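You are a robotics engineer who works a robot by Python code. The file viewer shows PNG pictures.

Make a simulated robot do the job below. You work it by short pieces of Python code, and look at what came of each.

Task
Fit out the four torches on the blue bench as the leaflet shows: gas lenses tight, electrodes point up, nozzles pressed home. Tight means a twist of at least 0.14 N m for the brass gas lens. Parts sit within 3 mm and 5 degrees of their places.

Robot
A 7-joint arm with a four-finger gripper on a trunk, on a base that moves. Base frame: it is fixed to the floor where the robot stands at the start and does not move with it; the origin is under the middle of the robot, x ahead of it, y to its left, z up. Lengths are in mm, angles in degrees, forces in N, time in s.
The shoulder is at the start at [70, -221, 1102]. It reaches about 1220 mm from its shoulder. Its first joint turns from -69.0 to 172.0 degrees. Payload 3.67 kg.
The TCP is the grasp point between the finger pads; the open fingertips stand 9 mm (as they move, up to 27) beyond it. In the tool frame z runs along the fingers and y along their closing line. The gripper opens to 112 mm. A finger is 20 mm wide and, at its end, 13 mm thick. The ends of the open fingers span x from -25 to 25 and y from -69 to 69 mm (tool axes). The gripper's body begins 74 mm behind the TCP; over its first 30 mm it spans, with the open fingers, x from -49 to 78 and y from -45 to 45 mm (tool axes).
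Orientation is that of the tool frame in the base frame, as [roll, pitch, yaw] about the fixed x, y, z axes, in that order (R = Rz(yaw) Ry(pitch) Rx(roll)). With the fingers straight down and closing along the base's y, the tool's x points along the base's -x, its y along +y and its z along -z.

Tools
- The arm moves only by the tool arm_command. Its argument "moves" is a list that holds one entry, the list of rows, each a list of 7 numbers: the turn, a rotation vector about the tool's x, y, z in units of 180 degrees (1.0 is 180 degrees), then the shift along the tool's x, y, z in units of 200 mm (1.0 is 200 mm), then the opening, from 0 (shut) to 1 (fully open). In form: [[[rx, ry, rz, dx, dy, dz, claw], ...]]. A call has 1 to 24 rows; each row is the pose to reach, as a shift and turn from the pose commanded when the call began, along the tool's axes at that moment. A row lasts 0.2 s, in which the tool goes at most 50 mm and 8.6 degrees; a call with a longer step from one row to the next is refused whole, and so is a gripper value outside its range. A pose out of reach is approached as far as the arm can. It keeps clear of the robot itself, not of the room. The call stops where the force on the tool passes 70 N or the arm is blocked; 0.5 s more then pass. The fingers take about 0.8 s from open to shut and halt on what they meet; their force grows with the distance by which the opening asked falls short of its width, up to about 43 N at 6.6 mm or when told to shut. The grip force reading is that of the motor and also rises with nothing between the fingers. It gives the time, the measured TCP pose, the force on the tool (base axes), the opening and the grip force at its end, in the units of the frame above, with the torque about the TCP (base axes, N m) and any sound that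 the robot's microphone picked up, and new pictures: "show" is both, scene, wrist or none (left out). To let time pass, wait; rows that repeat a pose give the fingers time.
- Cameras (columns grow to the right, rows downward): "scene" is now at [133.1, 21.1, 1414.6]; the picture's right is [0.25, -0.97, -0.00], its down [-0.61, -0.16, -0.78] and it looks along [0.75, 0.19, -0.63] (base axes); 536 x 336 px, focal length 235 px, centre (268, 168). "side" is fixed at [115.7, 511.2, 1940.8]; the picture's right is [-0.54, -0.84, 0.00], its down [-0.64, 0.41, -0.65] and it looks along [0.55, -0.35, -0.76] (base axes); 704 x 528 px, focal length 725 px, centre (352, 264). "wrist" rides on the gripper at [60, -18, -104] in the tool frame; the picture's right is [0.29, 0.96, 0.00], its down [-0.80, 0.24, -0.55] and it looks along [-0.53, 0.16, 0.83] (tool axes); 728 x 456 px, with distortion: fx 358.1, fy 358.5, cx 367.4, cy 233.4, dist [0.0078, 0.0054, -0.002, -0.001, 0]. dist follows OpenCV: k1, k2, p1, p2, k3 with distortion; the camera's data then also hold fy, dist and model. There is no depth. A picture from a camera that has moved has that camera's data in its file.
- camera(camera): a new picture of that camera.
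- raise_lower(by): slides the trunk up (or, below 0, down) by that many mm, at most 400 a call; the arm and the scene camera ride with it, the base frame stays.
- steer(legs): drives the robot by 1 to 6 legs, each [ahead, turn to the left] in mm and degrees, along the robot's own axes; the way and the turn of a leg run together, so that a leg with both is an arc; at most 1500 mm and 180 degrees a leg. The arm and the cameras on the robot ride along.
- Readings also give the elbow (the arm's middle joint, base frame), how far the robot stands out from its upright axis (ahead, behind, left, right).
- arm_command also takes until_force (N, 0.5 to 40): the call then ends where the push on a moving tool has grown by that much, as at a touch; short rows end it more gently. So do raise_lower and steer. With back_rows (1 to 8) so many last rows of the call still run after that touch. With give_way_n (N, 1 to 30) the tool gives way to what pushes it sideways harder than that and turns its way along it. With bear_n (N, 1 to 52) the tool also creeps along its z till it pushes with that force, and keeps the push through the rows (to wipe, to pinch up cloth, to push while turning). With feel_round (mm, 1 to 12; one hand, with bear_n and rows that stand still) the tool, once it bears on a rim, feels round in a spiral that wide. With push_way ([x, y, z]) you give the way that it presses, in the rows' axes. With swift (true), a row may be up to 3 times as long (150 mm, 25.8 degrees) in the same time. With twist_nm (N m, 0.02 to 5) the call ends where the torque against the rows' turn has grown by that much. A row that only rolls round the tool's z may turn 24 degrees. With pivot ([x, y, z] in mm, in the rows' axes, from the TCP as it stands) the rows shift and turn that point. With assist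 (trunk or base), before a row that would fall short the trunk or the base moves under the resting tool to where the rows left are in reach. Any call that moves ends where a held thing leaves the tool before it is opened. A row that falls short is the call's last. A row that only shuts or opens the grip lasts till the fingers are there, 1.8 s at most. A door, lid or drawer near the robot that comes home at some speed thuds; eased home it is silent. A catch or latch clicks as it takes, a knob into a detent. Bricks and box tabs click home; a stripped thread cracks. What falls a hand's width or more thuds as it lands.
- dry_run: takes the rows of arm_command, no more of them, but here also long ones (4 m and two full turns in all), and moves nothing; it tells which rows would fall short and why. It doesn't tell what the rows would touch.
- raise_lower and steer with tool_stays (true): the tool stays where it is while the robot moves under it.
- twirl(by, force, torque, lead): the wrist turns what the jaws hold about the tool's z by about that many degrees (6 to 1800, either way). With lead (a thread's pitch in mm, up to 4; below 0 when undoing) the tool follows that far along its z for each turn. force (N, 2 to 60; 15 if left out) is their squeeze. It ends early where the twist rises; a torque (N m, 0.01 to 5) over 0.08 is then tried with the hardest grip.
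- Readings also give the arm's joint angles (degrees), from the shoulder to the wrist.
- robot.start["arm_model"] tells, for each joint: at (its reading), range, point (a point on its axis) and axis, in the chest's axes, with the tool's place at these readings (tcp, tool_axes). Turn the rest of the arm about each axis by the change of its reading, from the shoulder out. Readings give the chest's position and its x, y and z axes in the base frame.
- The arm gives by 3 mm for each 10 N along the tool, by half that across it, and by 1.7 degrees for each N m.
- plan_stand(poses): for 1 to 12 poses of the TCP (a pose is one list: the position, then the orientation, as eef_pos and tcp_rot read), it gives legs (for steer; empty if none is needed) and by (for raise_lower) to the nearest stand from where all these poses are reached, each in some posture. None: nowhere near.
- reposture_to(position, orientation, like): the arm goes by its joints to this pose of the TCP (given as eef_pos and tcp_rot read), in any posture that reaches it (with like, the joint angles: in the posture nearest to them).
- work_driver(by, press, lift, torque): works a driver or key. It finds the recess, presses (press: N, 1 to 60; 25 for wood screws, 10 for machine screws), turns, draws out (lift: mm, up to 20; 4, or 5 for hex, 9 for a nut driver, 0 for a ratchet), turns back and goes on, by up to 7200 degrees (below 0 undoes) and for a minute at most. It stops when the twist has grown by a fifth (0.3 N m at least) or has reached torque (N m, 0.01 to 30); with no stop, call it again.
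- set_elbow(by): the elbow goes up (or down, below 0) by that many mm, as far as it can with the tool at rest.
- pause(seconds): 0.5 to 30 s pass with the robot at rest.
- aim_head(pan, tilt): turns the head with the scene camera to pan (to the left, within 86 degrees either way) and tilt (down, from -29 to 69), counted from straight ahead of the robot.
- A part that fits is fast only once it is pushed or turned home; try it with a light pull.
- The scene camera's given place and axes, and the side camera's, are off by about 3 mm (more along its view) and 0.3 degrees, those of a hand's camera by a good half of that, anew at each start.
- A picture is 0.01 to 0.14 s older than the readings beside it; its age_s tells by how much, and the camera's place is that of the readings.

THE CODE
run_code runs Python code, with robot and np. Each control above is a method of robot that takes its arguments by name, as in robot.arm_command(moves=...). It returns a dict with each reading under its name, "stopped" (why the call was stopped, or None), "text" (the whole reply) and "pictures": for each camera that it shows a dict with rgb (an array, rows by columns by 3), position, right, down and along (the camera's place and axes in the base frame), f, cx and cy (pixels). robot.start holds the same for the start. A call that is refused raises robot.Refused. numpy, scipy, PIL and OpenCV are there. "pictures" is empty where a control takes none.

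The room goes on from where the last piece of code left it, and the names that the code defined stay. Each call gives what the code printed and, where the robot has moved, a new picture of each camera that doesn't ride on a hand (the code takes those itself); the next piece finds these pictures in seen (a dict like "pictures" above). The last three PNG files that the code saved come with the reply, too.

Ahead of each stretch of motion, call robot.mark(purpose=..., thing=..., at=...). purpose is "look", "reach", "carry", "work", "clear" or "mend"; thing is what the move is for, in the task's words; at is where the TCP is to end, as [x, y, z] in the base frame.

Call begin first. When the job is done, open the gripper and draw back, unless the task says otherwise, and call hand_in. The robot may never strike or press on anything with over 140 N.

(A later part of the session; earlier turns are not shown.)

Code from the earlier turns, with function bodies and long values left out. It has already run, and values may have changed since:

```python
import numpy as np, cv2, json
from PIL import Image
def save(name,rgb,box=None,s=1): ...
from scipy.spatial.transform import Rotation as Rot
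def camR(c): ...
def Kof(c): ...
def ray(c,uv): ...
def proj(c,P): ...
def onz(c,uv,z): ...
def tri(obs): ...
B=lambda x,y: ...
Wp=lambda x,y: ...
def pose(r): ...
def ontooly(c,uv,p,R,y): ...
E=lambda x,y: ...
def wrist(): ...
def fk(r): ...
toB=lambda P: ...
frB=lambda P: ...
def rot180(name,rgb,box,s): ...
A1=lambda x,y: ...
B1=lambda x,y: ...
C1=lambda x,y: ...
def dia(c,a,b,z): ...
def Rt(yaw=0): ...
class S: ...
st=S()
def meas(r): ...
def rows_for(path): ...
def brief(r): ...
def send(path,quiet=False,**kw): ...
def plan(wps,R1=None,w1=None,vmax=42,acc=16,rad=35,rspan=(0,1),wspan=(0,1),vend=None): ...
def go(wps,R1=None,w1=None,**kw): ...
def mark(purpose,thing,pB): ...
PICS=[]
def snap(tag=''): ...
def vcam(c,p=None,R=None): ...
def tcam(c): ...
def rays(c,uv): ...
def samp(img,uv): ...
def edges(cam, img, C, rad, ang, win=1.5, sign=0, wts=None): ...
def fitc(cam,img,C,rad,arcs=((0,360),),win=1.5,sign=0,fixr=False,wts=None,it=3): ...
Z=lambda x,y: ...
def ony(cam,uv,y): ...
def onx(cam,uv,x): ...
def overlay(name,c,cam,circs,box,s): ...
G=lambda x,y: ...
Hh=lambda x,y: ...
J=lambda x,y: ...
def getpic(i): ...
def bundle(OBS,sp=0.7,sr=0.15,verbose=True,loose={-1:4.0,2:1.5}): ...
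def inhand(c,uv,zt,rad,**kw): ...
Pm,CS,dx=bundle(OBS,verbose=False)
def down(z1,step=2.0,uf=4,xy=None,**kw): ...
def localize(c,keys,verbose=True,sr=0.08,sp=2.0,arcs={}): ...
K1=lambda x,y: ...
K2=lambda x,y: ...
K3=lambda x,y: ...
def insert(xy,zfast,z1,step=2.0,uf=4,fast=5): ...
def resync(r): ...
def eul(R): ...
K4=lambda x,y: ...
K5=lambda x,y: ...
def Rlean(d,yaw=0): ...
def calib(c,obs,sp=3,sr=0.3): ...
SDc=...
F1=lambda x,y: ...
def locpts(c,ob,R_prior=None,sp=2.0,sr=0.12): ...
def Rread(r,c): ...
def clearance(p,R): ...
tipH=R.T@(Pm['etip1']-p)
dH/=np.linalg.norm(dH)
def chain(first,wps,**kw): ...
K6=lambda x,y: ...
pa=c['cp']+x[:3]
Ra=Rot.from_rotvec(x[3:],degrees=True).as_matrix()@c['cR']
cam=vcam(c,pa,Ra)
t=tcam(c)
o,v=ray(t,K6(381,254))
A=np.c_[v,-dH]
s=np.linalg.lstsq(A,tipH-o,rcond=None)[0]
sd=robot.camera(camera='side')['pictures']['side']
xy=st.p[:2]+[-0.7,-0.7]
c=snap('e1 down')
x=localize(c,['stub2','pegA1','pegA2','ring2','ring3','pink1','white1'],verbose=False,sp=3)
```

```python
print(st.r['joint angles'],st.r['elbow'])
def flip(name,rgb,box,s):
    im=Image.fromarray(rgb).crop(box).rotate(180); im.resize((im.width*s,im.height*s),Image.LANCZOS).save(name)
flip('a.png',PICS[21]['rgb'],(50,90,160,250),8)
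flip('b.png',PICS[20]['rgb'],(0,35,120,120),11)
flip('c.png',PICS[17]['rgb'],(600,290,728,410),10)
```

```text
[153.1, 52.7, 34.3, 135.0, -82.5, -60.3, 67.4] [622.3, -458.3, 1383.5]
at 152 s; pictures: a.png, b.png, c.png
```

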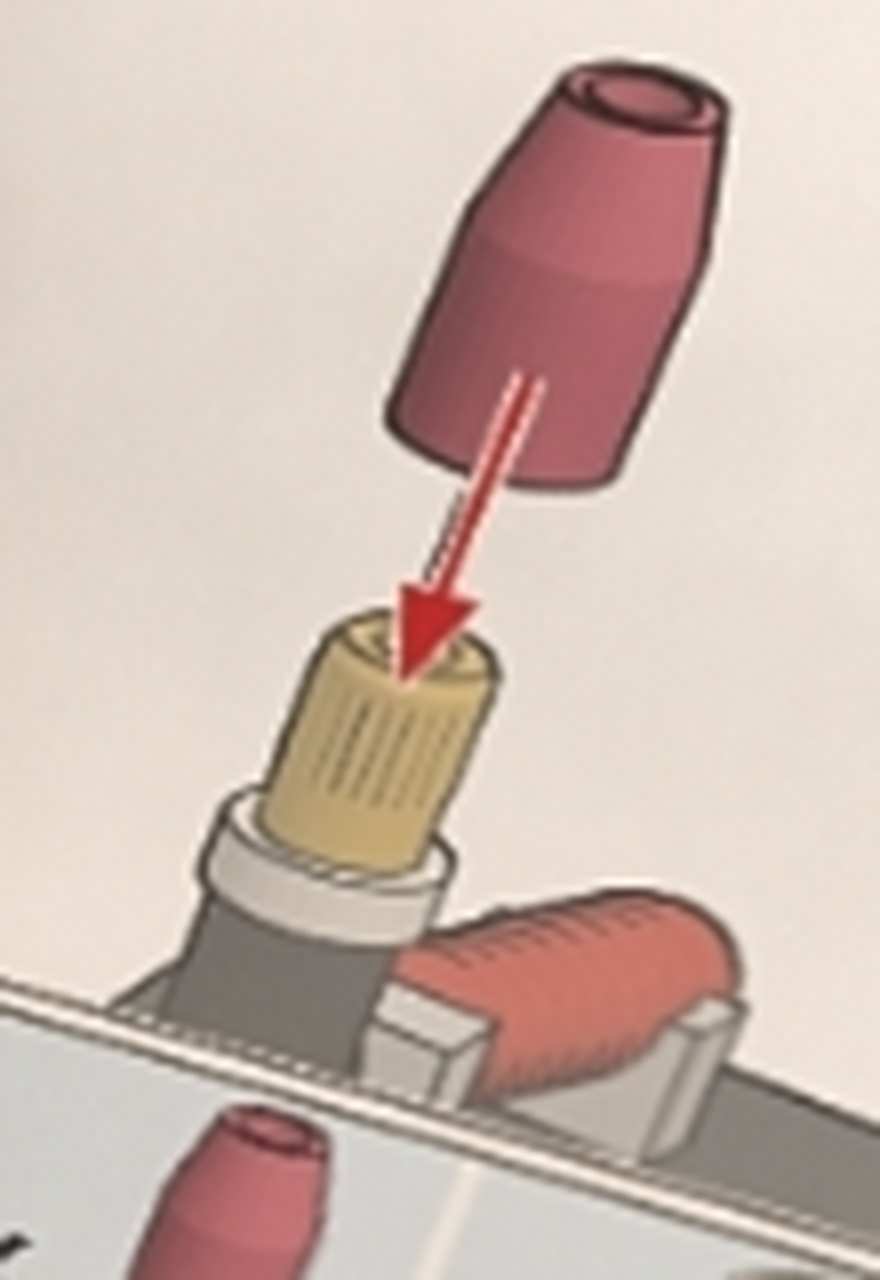

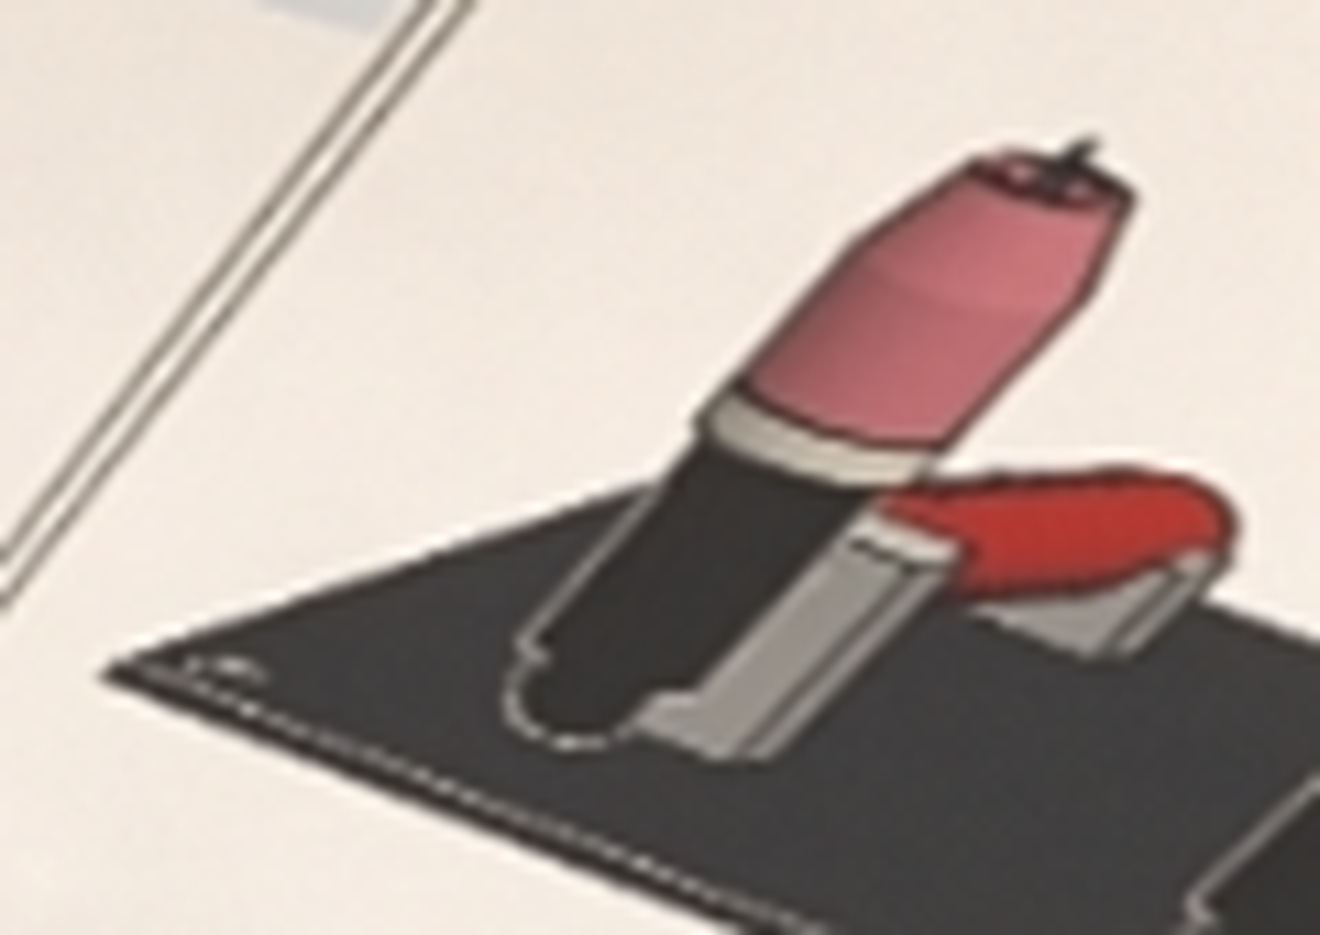

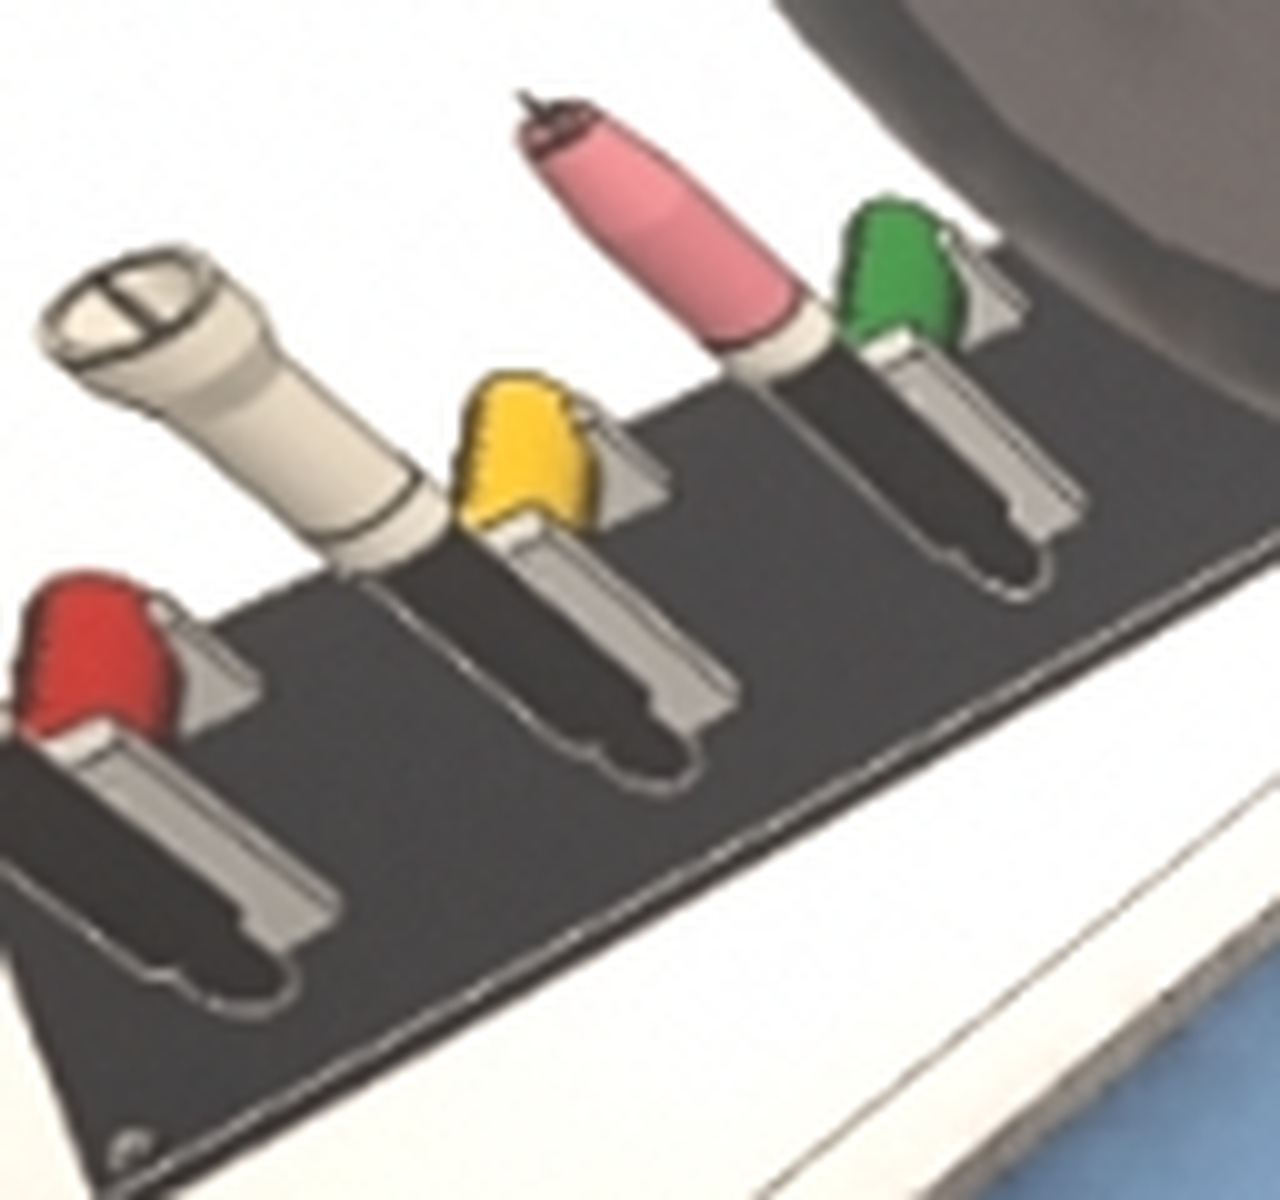

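```python
r=insert(st.p[:2]+[0.3,0],1100,997.5,step=1.5,uf=6)
c=snap('e1 down2')
x=localize(c,['stub2','pegA1','pegA2','ring2','ring3','pink1','white1'],verbose=False,sp=3)
print('tip z',(c['cp']+x[:3]+st.R@tipH))
```

```text
t 154.4 cmd [ 738.73 -279.32 1003.2 ] meas [ 739.97 -278.76 1003.2 ] drot [0.29 0.13 0.09] F [1.44 0.41 1.6 ] T [ 0.01 -0.01 -0.02] w 3.4 g 39.2 j7 68.3 stop stopped in row 11: the force on the tool changed by as much as was asked; the commanded pose now lies on the row's line, as far along as the tool got ["joints allow a turn about the tool's z of: [100.0, -240.0]", 'stops so far: 1', "stopped in row 11: the force on the tool changed by as much as was asked; the commanded pose now lies on the row's line, as far along as the tool got"]
pic 26 e1 down2 cam in cmd tool [  59.47  -17.24 -103.6 ]
pose offset [ 0.6   0.41 -0.79  0.08  0.02 -0.03] n 6 rms 0.94
tip z [ 729.99 -278.91  990.1 ]
at 154 s; pictures: scene, side
```

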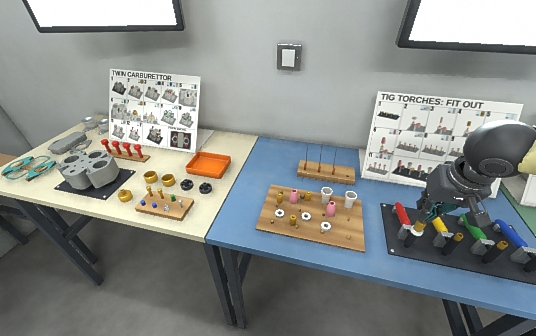

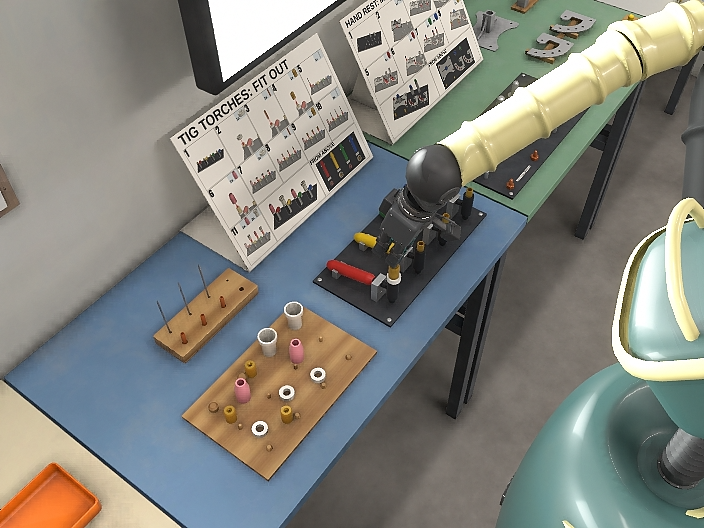

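```python
st.p=st.p+np.array([0.6,0.4,-0.7])
mark('clear','electrode',st.p+[0,0,35])
send([(st.p.copy(),st.R,22)],quiet=True)
c=snap('e1 released'); save('a.png',c['rgb'],(330,40,440,220),6)
t=vcam(c)
N1=Pm['pink1']; tg=np.array([N1[0],N1[1],892.7])
mark('reach','pink nozzle',tg)
go([st.p+[0,0,42],[N1[0],N1[1],1010],[N1[0],N1[1],945]],R1=Rt(0),w1=38,rad=40,rspan=(0.12,0.85),wspan=(0.1,0.6),acc=14)
c=snap('pink1 hover'); save('w.png',c['rgb'],None,2)
x=localize(c,['pink1','pegA2','ring2','ring3','white1','white2','lens2','lens3','pink2'],sp=2,sr=0.2); print(st.r['joint angles'],eul(Rread(st.r,c)))
```

```text
pic 27 e1 released cam in cmd tool [  60.83  -16.56 -104.16]
t 157.4 cmd [795.05 -77.14 945.  ] meas [795.95 -77.48 945.6 ] drot [-0.  -0.3 -0.3] F [ 0.5   0.45 -0.2 ] T [-0.02 -0.02  0.  ] w 38.4 g 0.0 j7 68.2 stop None ["joints allow a turn about the tool's z of: [160.0, -250.0]", 'stops so far: 1']
pic 28 pink1 hover cam in cmd tool [  59.31  -15.92 -104.7 ]
   pink1 [-0.83 -0.21  0.  ] 6.04 0.004
   pegA2 [-1.5   1.59  0.  ] 4.19 0.211
   ring2 [-0.89 -0.19  0.  ] 6.99 0.006
   ring3 [-1.11  0.01  0.  ] 6.99 0.002
   white1 [-0.55 -0.37  0.  ] 13.74 0.167
   white2 [-0.39  0.04  0.  ] 14.14 0.08
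   lens2 [-1.13  0.15  0.  ] 4.53 0.008
   lens3 [-0.87  0.8   0.  ] 4.51 0.075
   pink2 [-0.95  0.21  0.  ] 5.98 0.076
pose offset [ 1.07  0.33 -0.56 -0.09  0.07 -0.09] n 8 rms 0.62
[132.3, 25.1, 46.8, 116.5, -60.9, -57.4, 68.2] [-0.12 -0.16 -0.23]
at 157 s; pictures: scene, side, a.png, w.png
```

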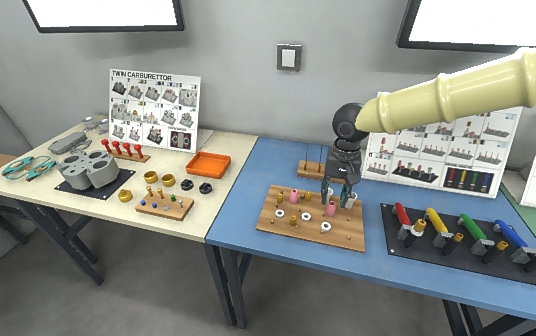

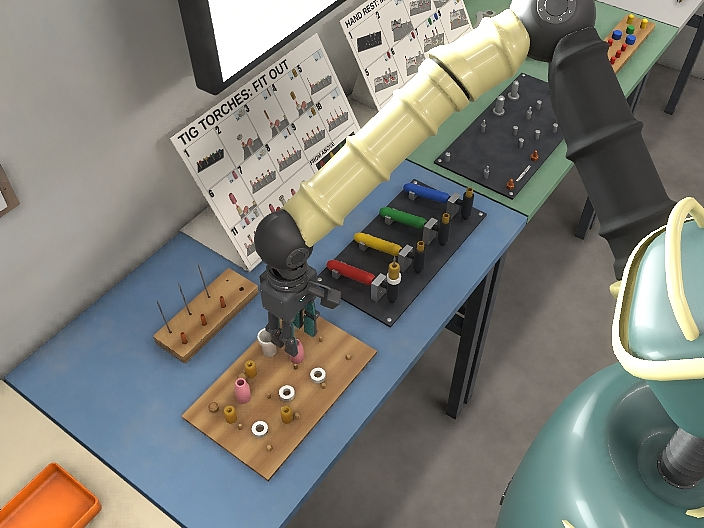

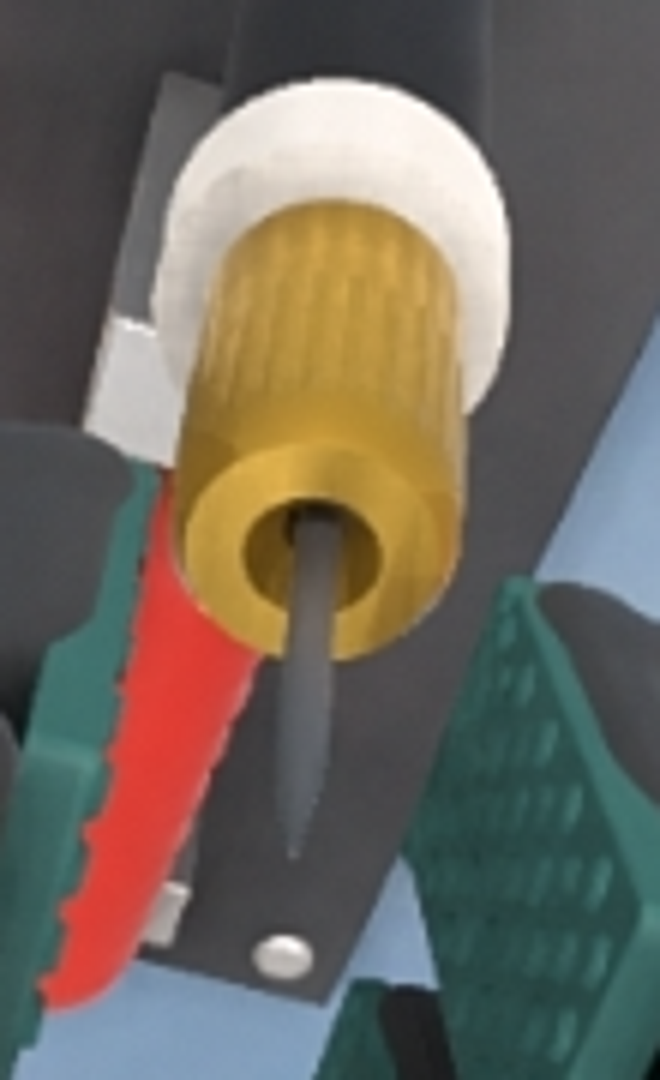

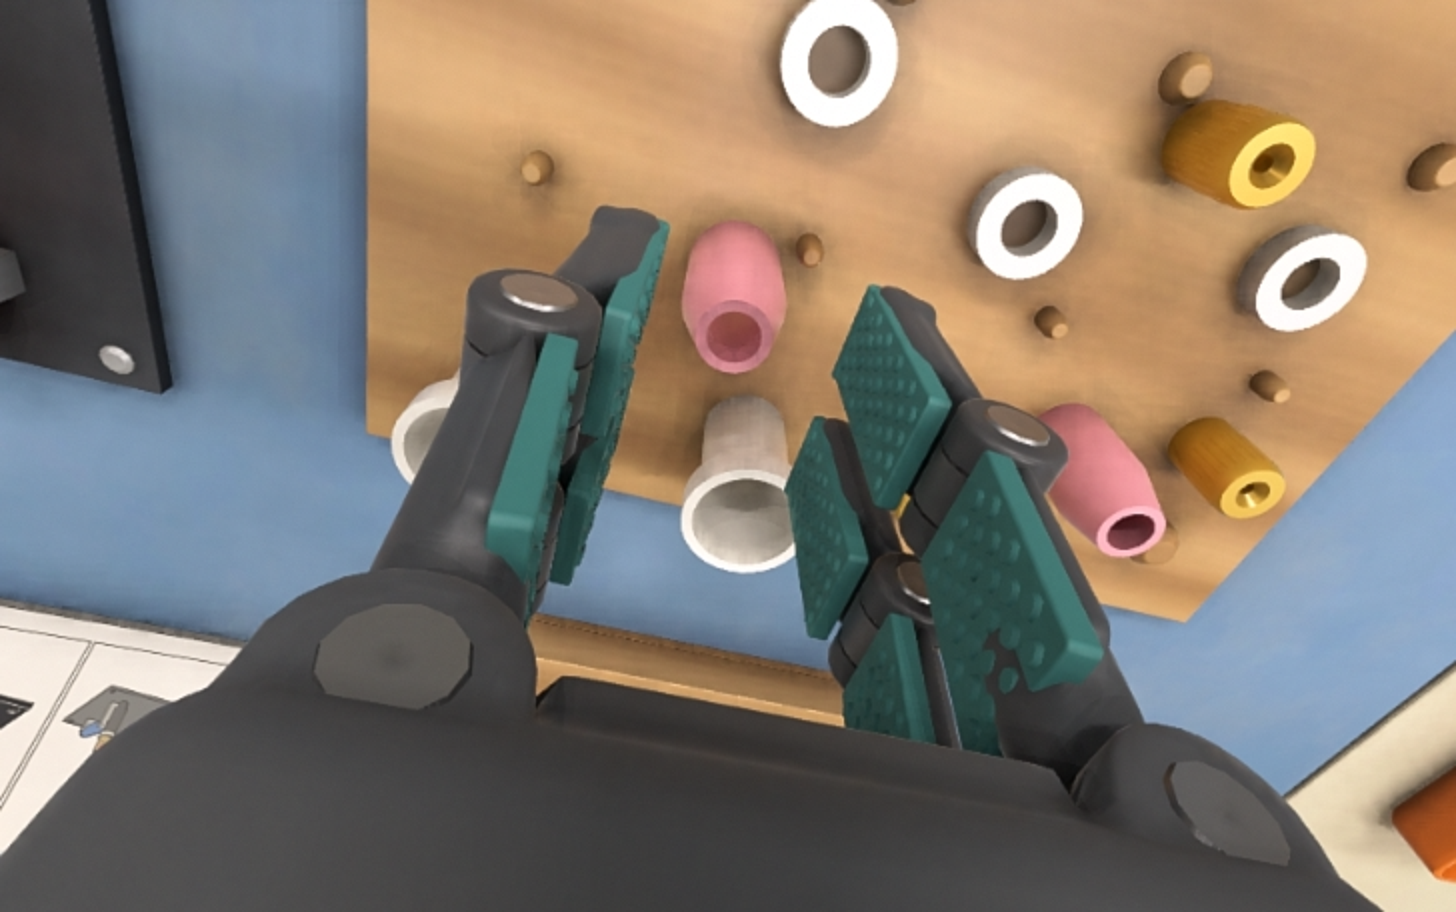

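```python
st.p=st.p+np.array([0.9,0.25,-0.4]); st.R=Rot.from_rotvec([-0.08,0,-0.12],degrees=True).as_matrix()@st.R
tg=np.array([N1[0]-0.5,N1[1],892.7])
path=plan([[tg[0],tg[1],925],tg],R1=Rt(0),w1=34,acc=12); path+=[(tg,Rt(0),0.0)]
r=send(path)
c=snap('pink1 gripped'); save('a.png',c['rgb'],(300,120,440,280),7)
for zt in (-11,-10,-9): print(inhand(c,proj(vcam(c),N1),zt,6,sign=1))
```

```text
t 159.1 cmd [794.55 -77.14 892.7 ] meas [794.02 -77.48 896.  ] drot [ 0.3 -0.2 -0.3] F [-0.46  3.5   5.3 ] T [0.19 0.12 0.03] w 22.2 g 42.8 j7 70.3 stop None ["joints allow a turn about the tool's z of: [160.0, -250.0]", 'stops so far: 1']
pic 29 pink1 gripped cam in cmd tool [  59.98  -15.9  -106.8 ]
(array([  1.76,  -0.54, -11.  ]), 5.85, 0.004)
(array([  1.12,  -0.34, -10.  ]), 5.91, 0.01)
(array([ 0.47, -0.15, -9.  ]), 5.98, 0.008)
at 159 s; pictures: scene, side, a.png
```

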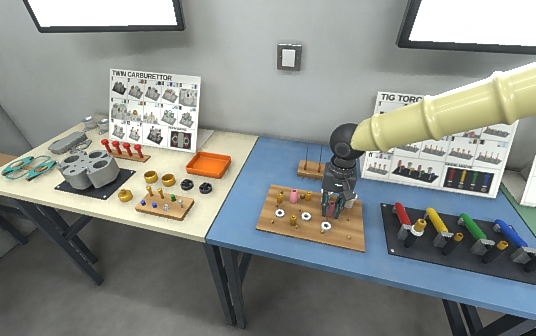

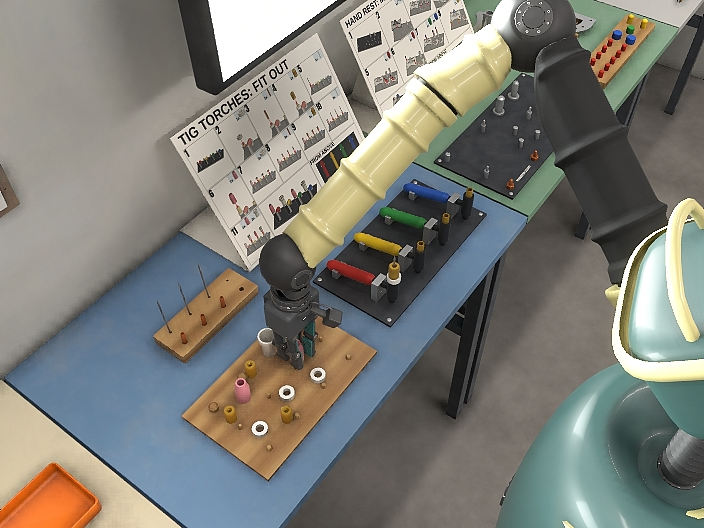

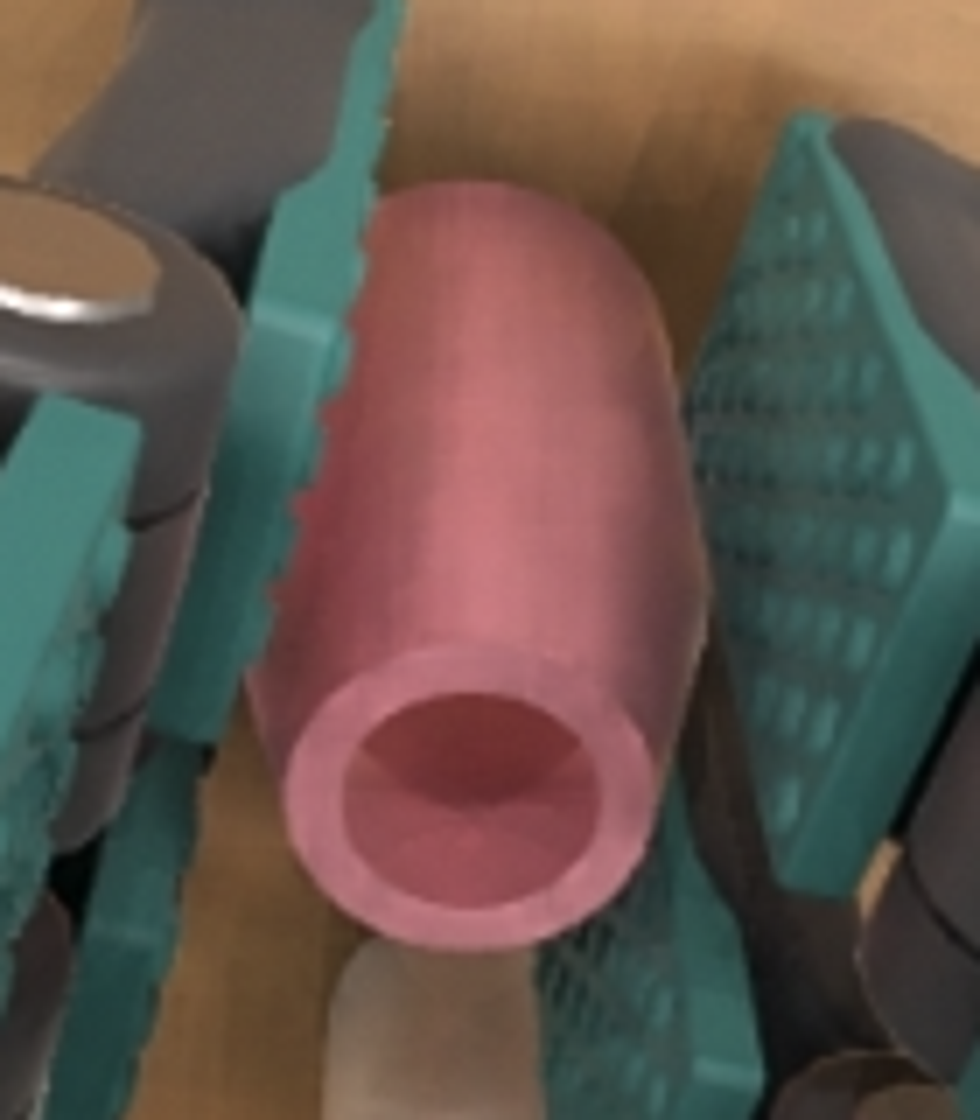

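```python
S1=Pm['stub1']; tg=np.array([S1[0]-0.5,S1[1],1012])
mark('carry','pink nozzle',[tg[0],tg[1],975])
go([[st.p[0],st.p[1],985],[760,-190,1052],[tg[0],tg[1],1056],[tg[0],tg[1],1040]],rad=35,acc=14)
c=snap('pink1 above red'); save('w.png',c['rgb'],None,2)
x=localize(c,['stub2','pegA1','pegA2','ring2','ring3','white1','lens4','pink2'],verbose=False,sr=0.15); print(eul(Rread(st.r,c)))
for zt in (-9,-8,-7): print(inhand(c,(367,234),zt,6,sign=1))
```

```text
t 161.8 cmd [ 729.29 -278.62 1040.  ] meas [ 729.09 -280.54 1038.2 ] drot [ 0.1 -0.2 -0.2] F [ 0.51 -0.63 -1.5 ] T [0.03 0.01 0.01] w 22.2 g 43.1 j7 55.5 stop None ["joints allow a turn about the tool's z of: [200.0, -230.0]", 'stops so far: 1']
pic 30 pink1 above red cam in cmd tool [  60.36  -17.63 -103.9 ]
pose offset [-0.17 -0.85 -0.3  -0.02 -0.06 -0.21] n 7 rms 0.42
[-0.04 -0.14 -0.2 ]
(array([ 0.43, -0.16, -9.  ]), 5.96, 0.002)
(array([-0.21,  0.03, -8.  ]), 6.03, 0.002)
(array([-0.86,  0.23, -7.  ]), 6.09, 0.001)
at 162 s; pictures: scene, side, w.png
```

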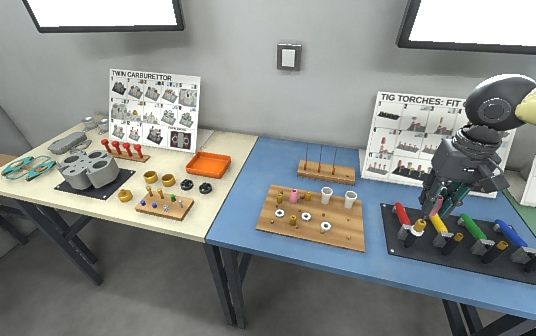

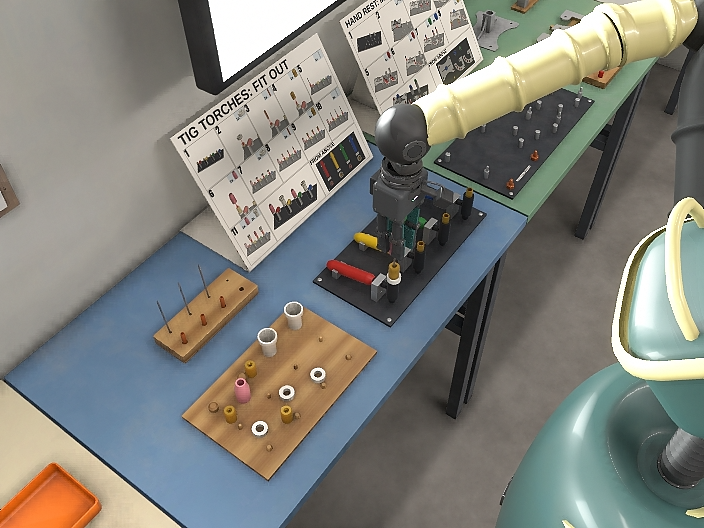

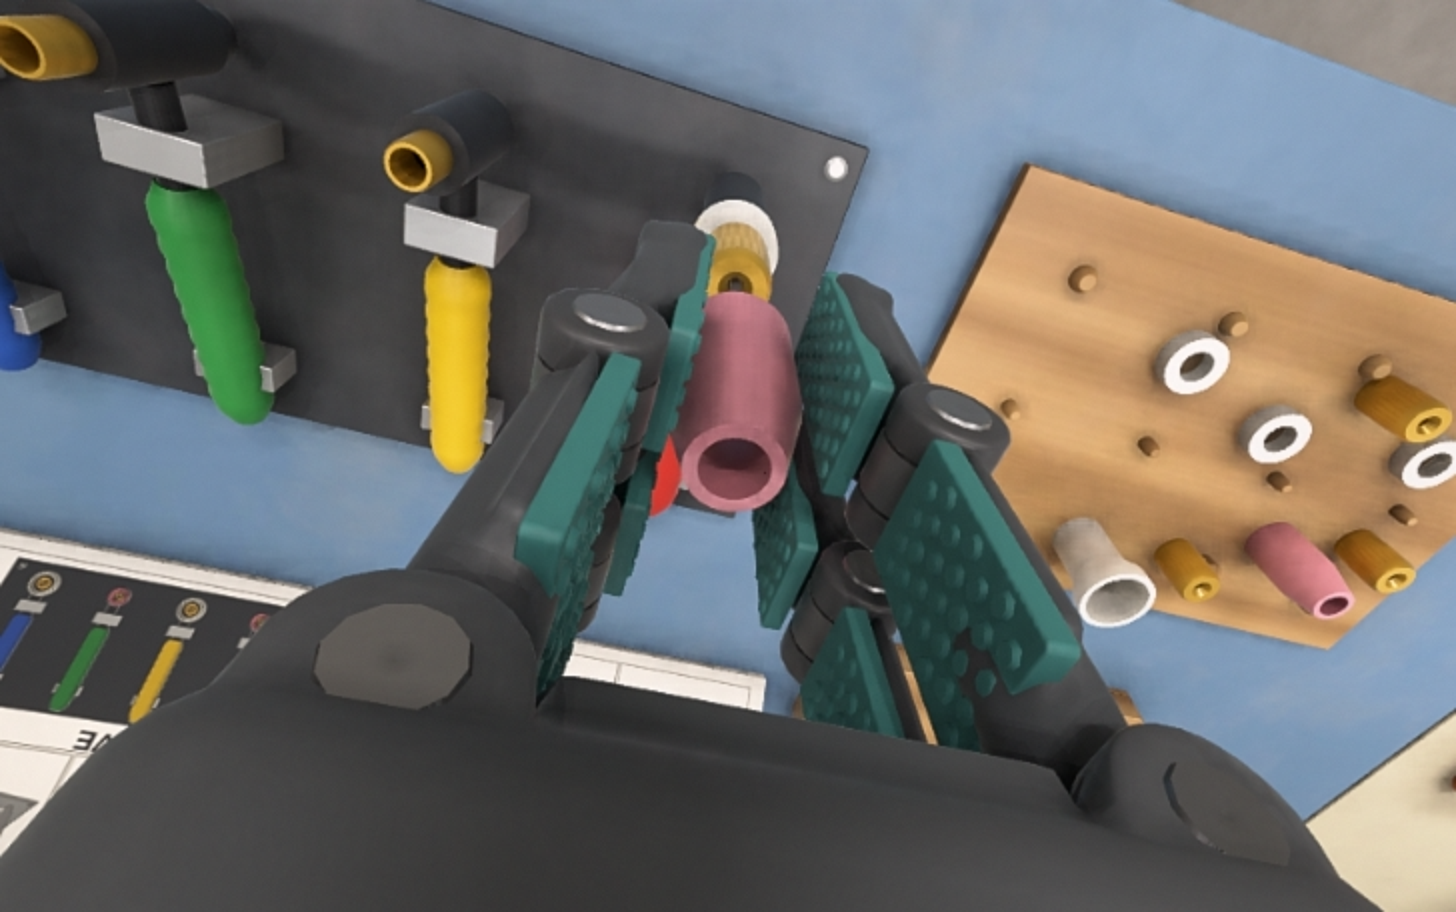

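```python
def adopt(x,g=1.0,gr=1.0):
    st.p=st.p+g*x[:3]; st.R=Rot.from_rotvec(gr*x[3:],degrees=True).as_matrix()@st.R
adopt(x,0.85,0.8)
xy=np.array([S1[0]-0.3,S1[1]])
go([[xy[0],xy[1],1008]],R1=Rt(0),acc=12)
r=insert(xy,1008,973,step=2,uf=5)
c=snap('pink1 on'); save('a.png',c['rgb'],(300,100,440,280),7)
x=localize(c,['stub2','pegA1','pegA2','ring2','ring3','lens4','pink2'],verbose=False,sr=0.15)
```

```text
t 163.5 cmd [ 729.49 -278.62 1008.  ] meas [ 729.23 -278.24 1007.7 ] drot [ 0.1 -0.1  0.3] F [ 0.   0.  -1.3] T [-0.01 -0.03  0.  ] w 22.2 g 42.6 j7 56.3 stop None ["joints allow a turn about the tool's z of: [200.0, -230.0]", 'stops so far: 1']
t 167.2 cmd [ 729.49 -278.62  981.5 ] meas [ 729.79 -278.46  981.5 ] drot [ 0.1 -0.1  0.3] F [ 0.82 -0.64 -0.3 ] T [-0.02 -0.03 -0.05] w 22.2 g 42.9 j7 57.5 stop stopped in row 16: the force on the tool changed by as much as was asked; the commanded pose now lies on the row's line, as far along as the tool got ["joints allow a turn about the tool's z of: [200.0, -230.0]", 'stops so far: 1', "stopped in row 16: the force on the tool changed by as much as was asked; the commanded pose now lies on the row's line, as far along as the tool got"]
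pic 31 pink1 on cam in cmd tool [  58.75  -16.29 -104.9 ]
pose offset [ 0.05  0.31  0.67 -0.02 -0.07  0.28] n 6 rms 0.51
at 167 s; pictures: scene, side, a.png
```

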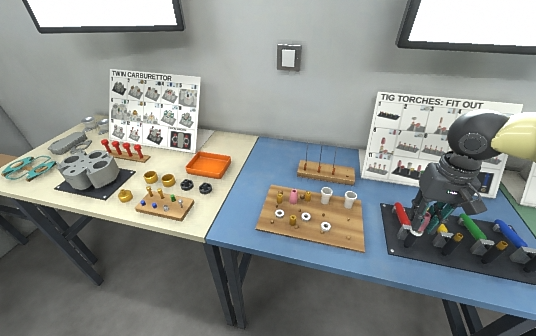

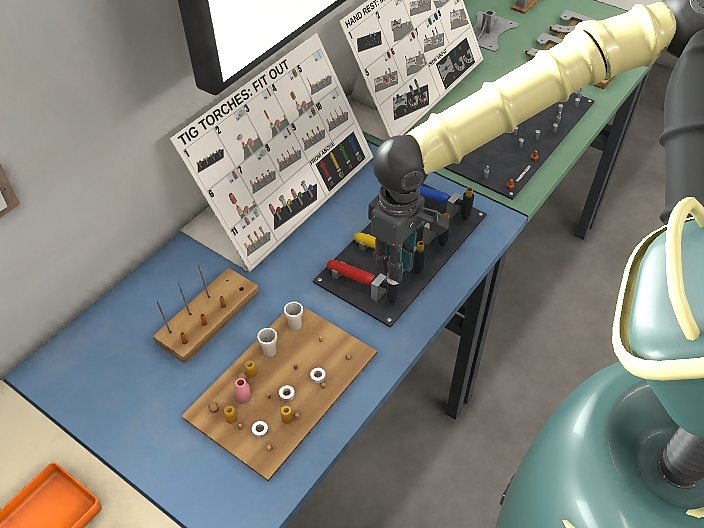

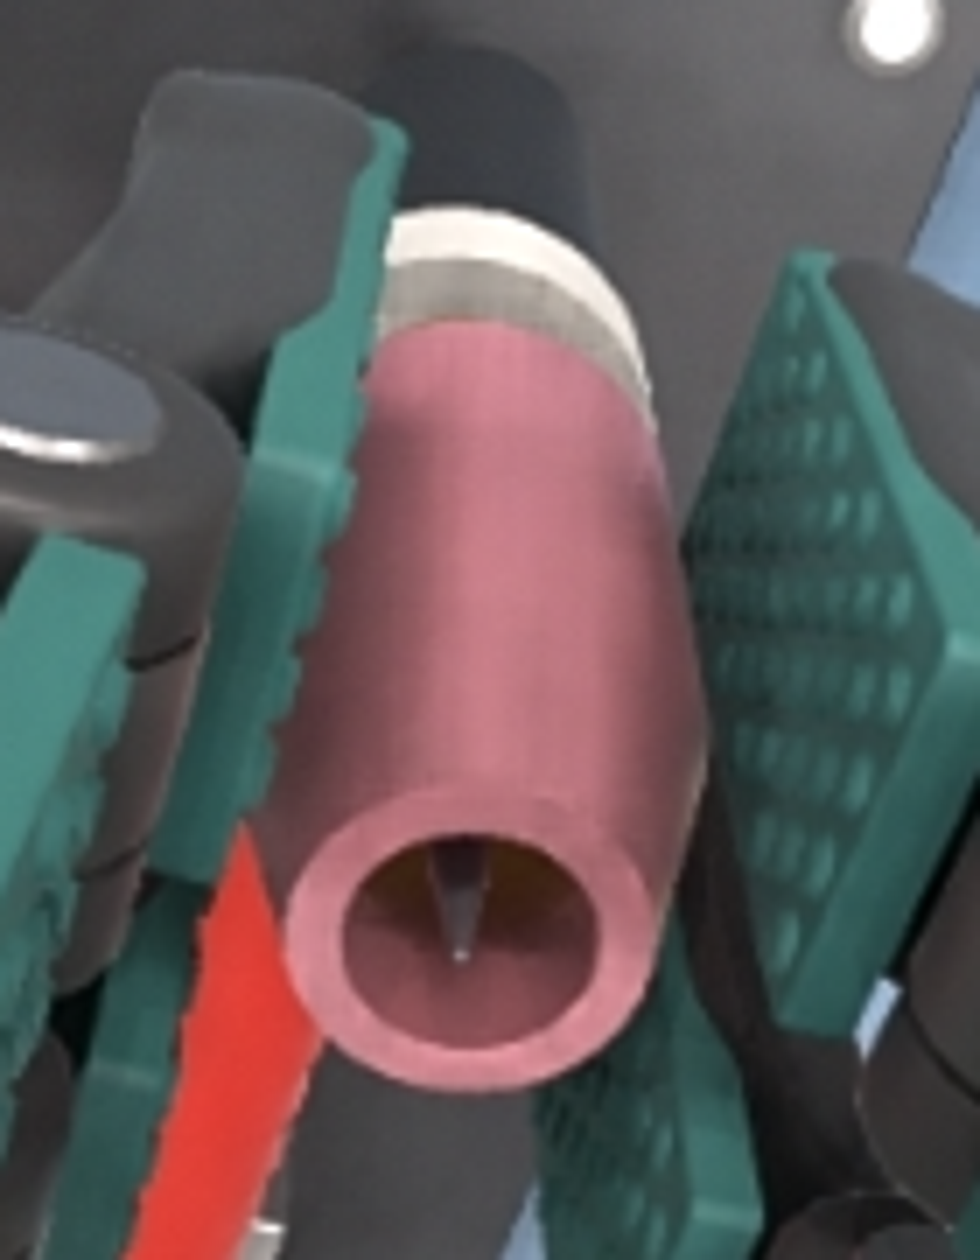

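```python
st.p[2]+=0.6; st.R=Rot.from_rotvec([0,0,0.2],degrees=True).as_matrix()@st.R
mark('work','pink nozzle',[xy[0],xy[1],974.7])
r=insert(xy+[0,-0.2],1100,962,step=1.5,uf=25)
c=snap('pink1 pressed'); save('a.png',c['rgb'],(300,100,440,280),7)
x=localize(c,['stub2','pegA1','pegA2','ring2','ring3','lens4','pink2'],verbose=False,sr=0.15)
for zt in (-10,-9,-8): print(inhand(c,(367,234),zt,6,sign=1))
```

```text
t 170.5 cmd [ 729.49 -278.82  974.5 ] meas [ 730.04 -279.2   974.5 ] drot [ 0.  -0.2  0.1] F [-0.1  -2.75  1.  ] T [-0.08 -0.04  0.  ] w 22.2 g 43.0 j7 57.7 stop stopped in row 14: the force on the tool changed by as much as was asked; the commanded pose now lies on the row's line, as far along as the tool got ["joints allow a turn about the tool's z of: [200.0, -230.0]", 'heard: snap', 'stops so far: 1', "stopped in row 14: the force on the tool changed by as much as was asked; the commanded pose now lies on the row's line, as far along as the tool got"]
pic 32 pink1 pressed cam in cmd tool [  60.38  -16.34 -103.7 ]
pose offset [ 0.11  0.02 -0.67 -0.04 -0.09  0.07] n 6 rms 0.29
(array([  1.06,  -0.37, -10.  ]), 5.9, 0.006)
(array([ 0.42, -0.17, -9.  ]), 5.96, 0.007)
(array([-0.22,  0.02, -8.  ]), 6.02, 0.006)
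at 171 s; pictures: scene, side, a.png
```

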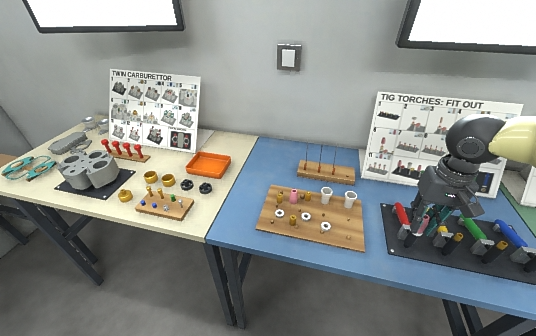

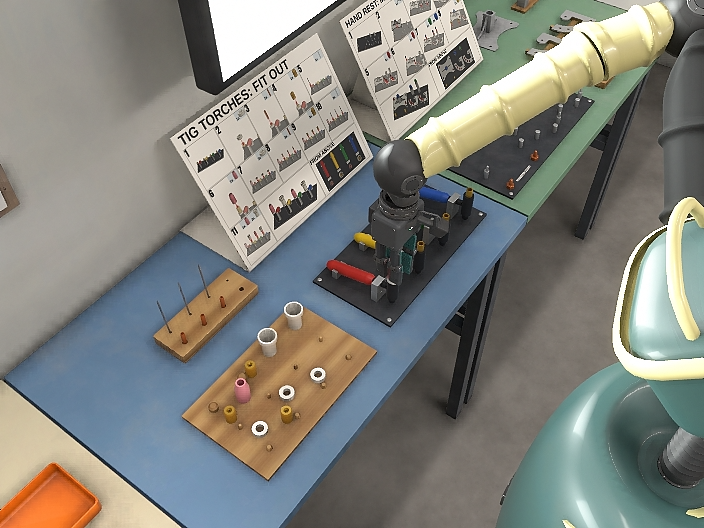

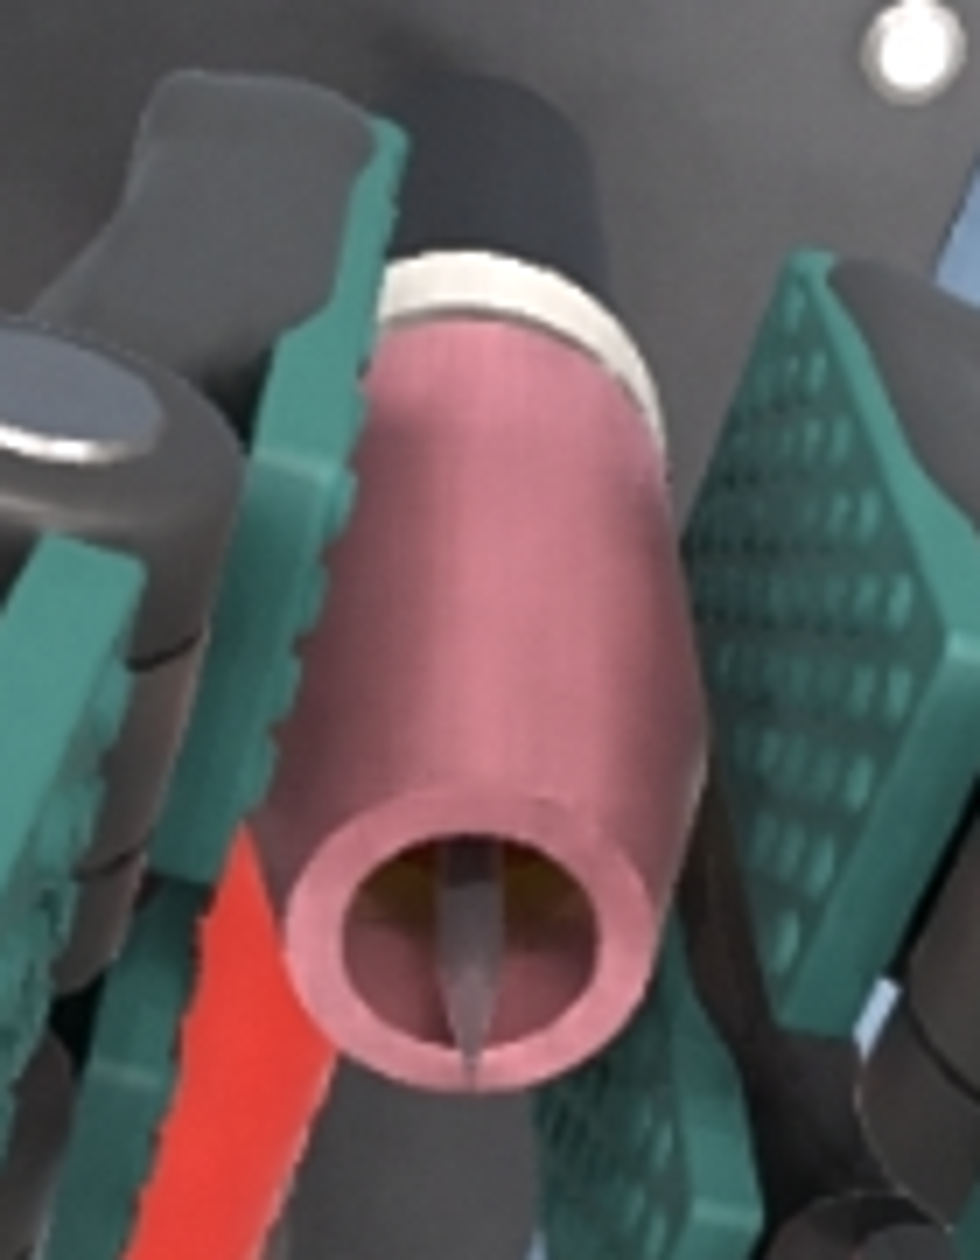

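```python
st.p[2]-=0.6
def pulltest(h=1.8):
    p=st.p+[0,0,h]
    r=send([(p,st.R,st.w)]*3); return r
r=pulltest()
c=snap('pink1 pulled'); x=localize(c,['stub2','pegA1','pegA2','ring2','ring3','lens4','pink2'],verbose=False,sr=0.15)
```

```text
t 171.2 cmd [ 729.49 -278.82  975.7 ] meas [ 730.04 -279.2   974.5 ] drot [ 0.  -0.2  0.1] F [ 0.42 -1.13 -2.4 ] T [-0.07 -0.02 -0.02] w 22.2 g 42.8 j7 57.7 stop None ['mean force: [1.12, -1.36, -2.29]', "joints allow a turn about the tool's z of: [200.0, -230.0]", 'stops so far: 1']
pic 33 pink1 pulled cam in cmd tool [  60.38  -16.34 -102.5 ]
pose offset [ 0.22 -0.02 -1.93 -0.04 -0.02  0.05] n 5 rms 0.3
at 171 s; pictures: scene, side
```

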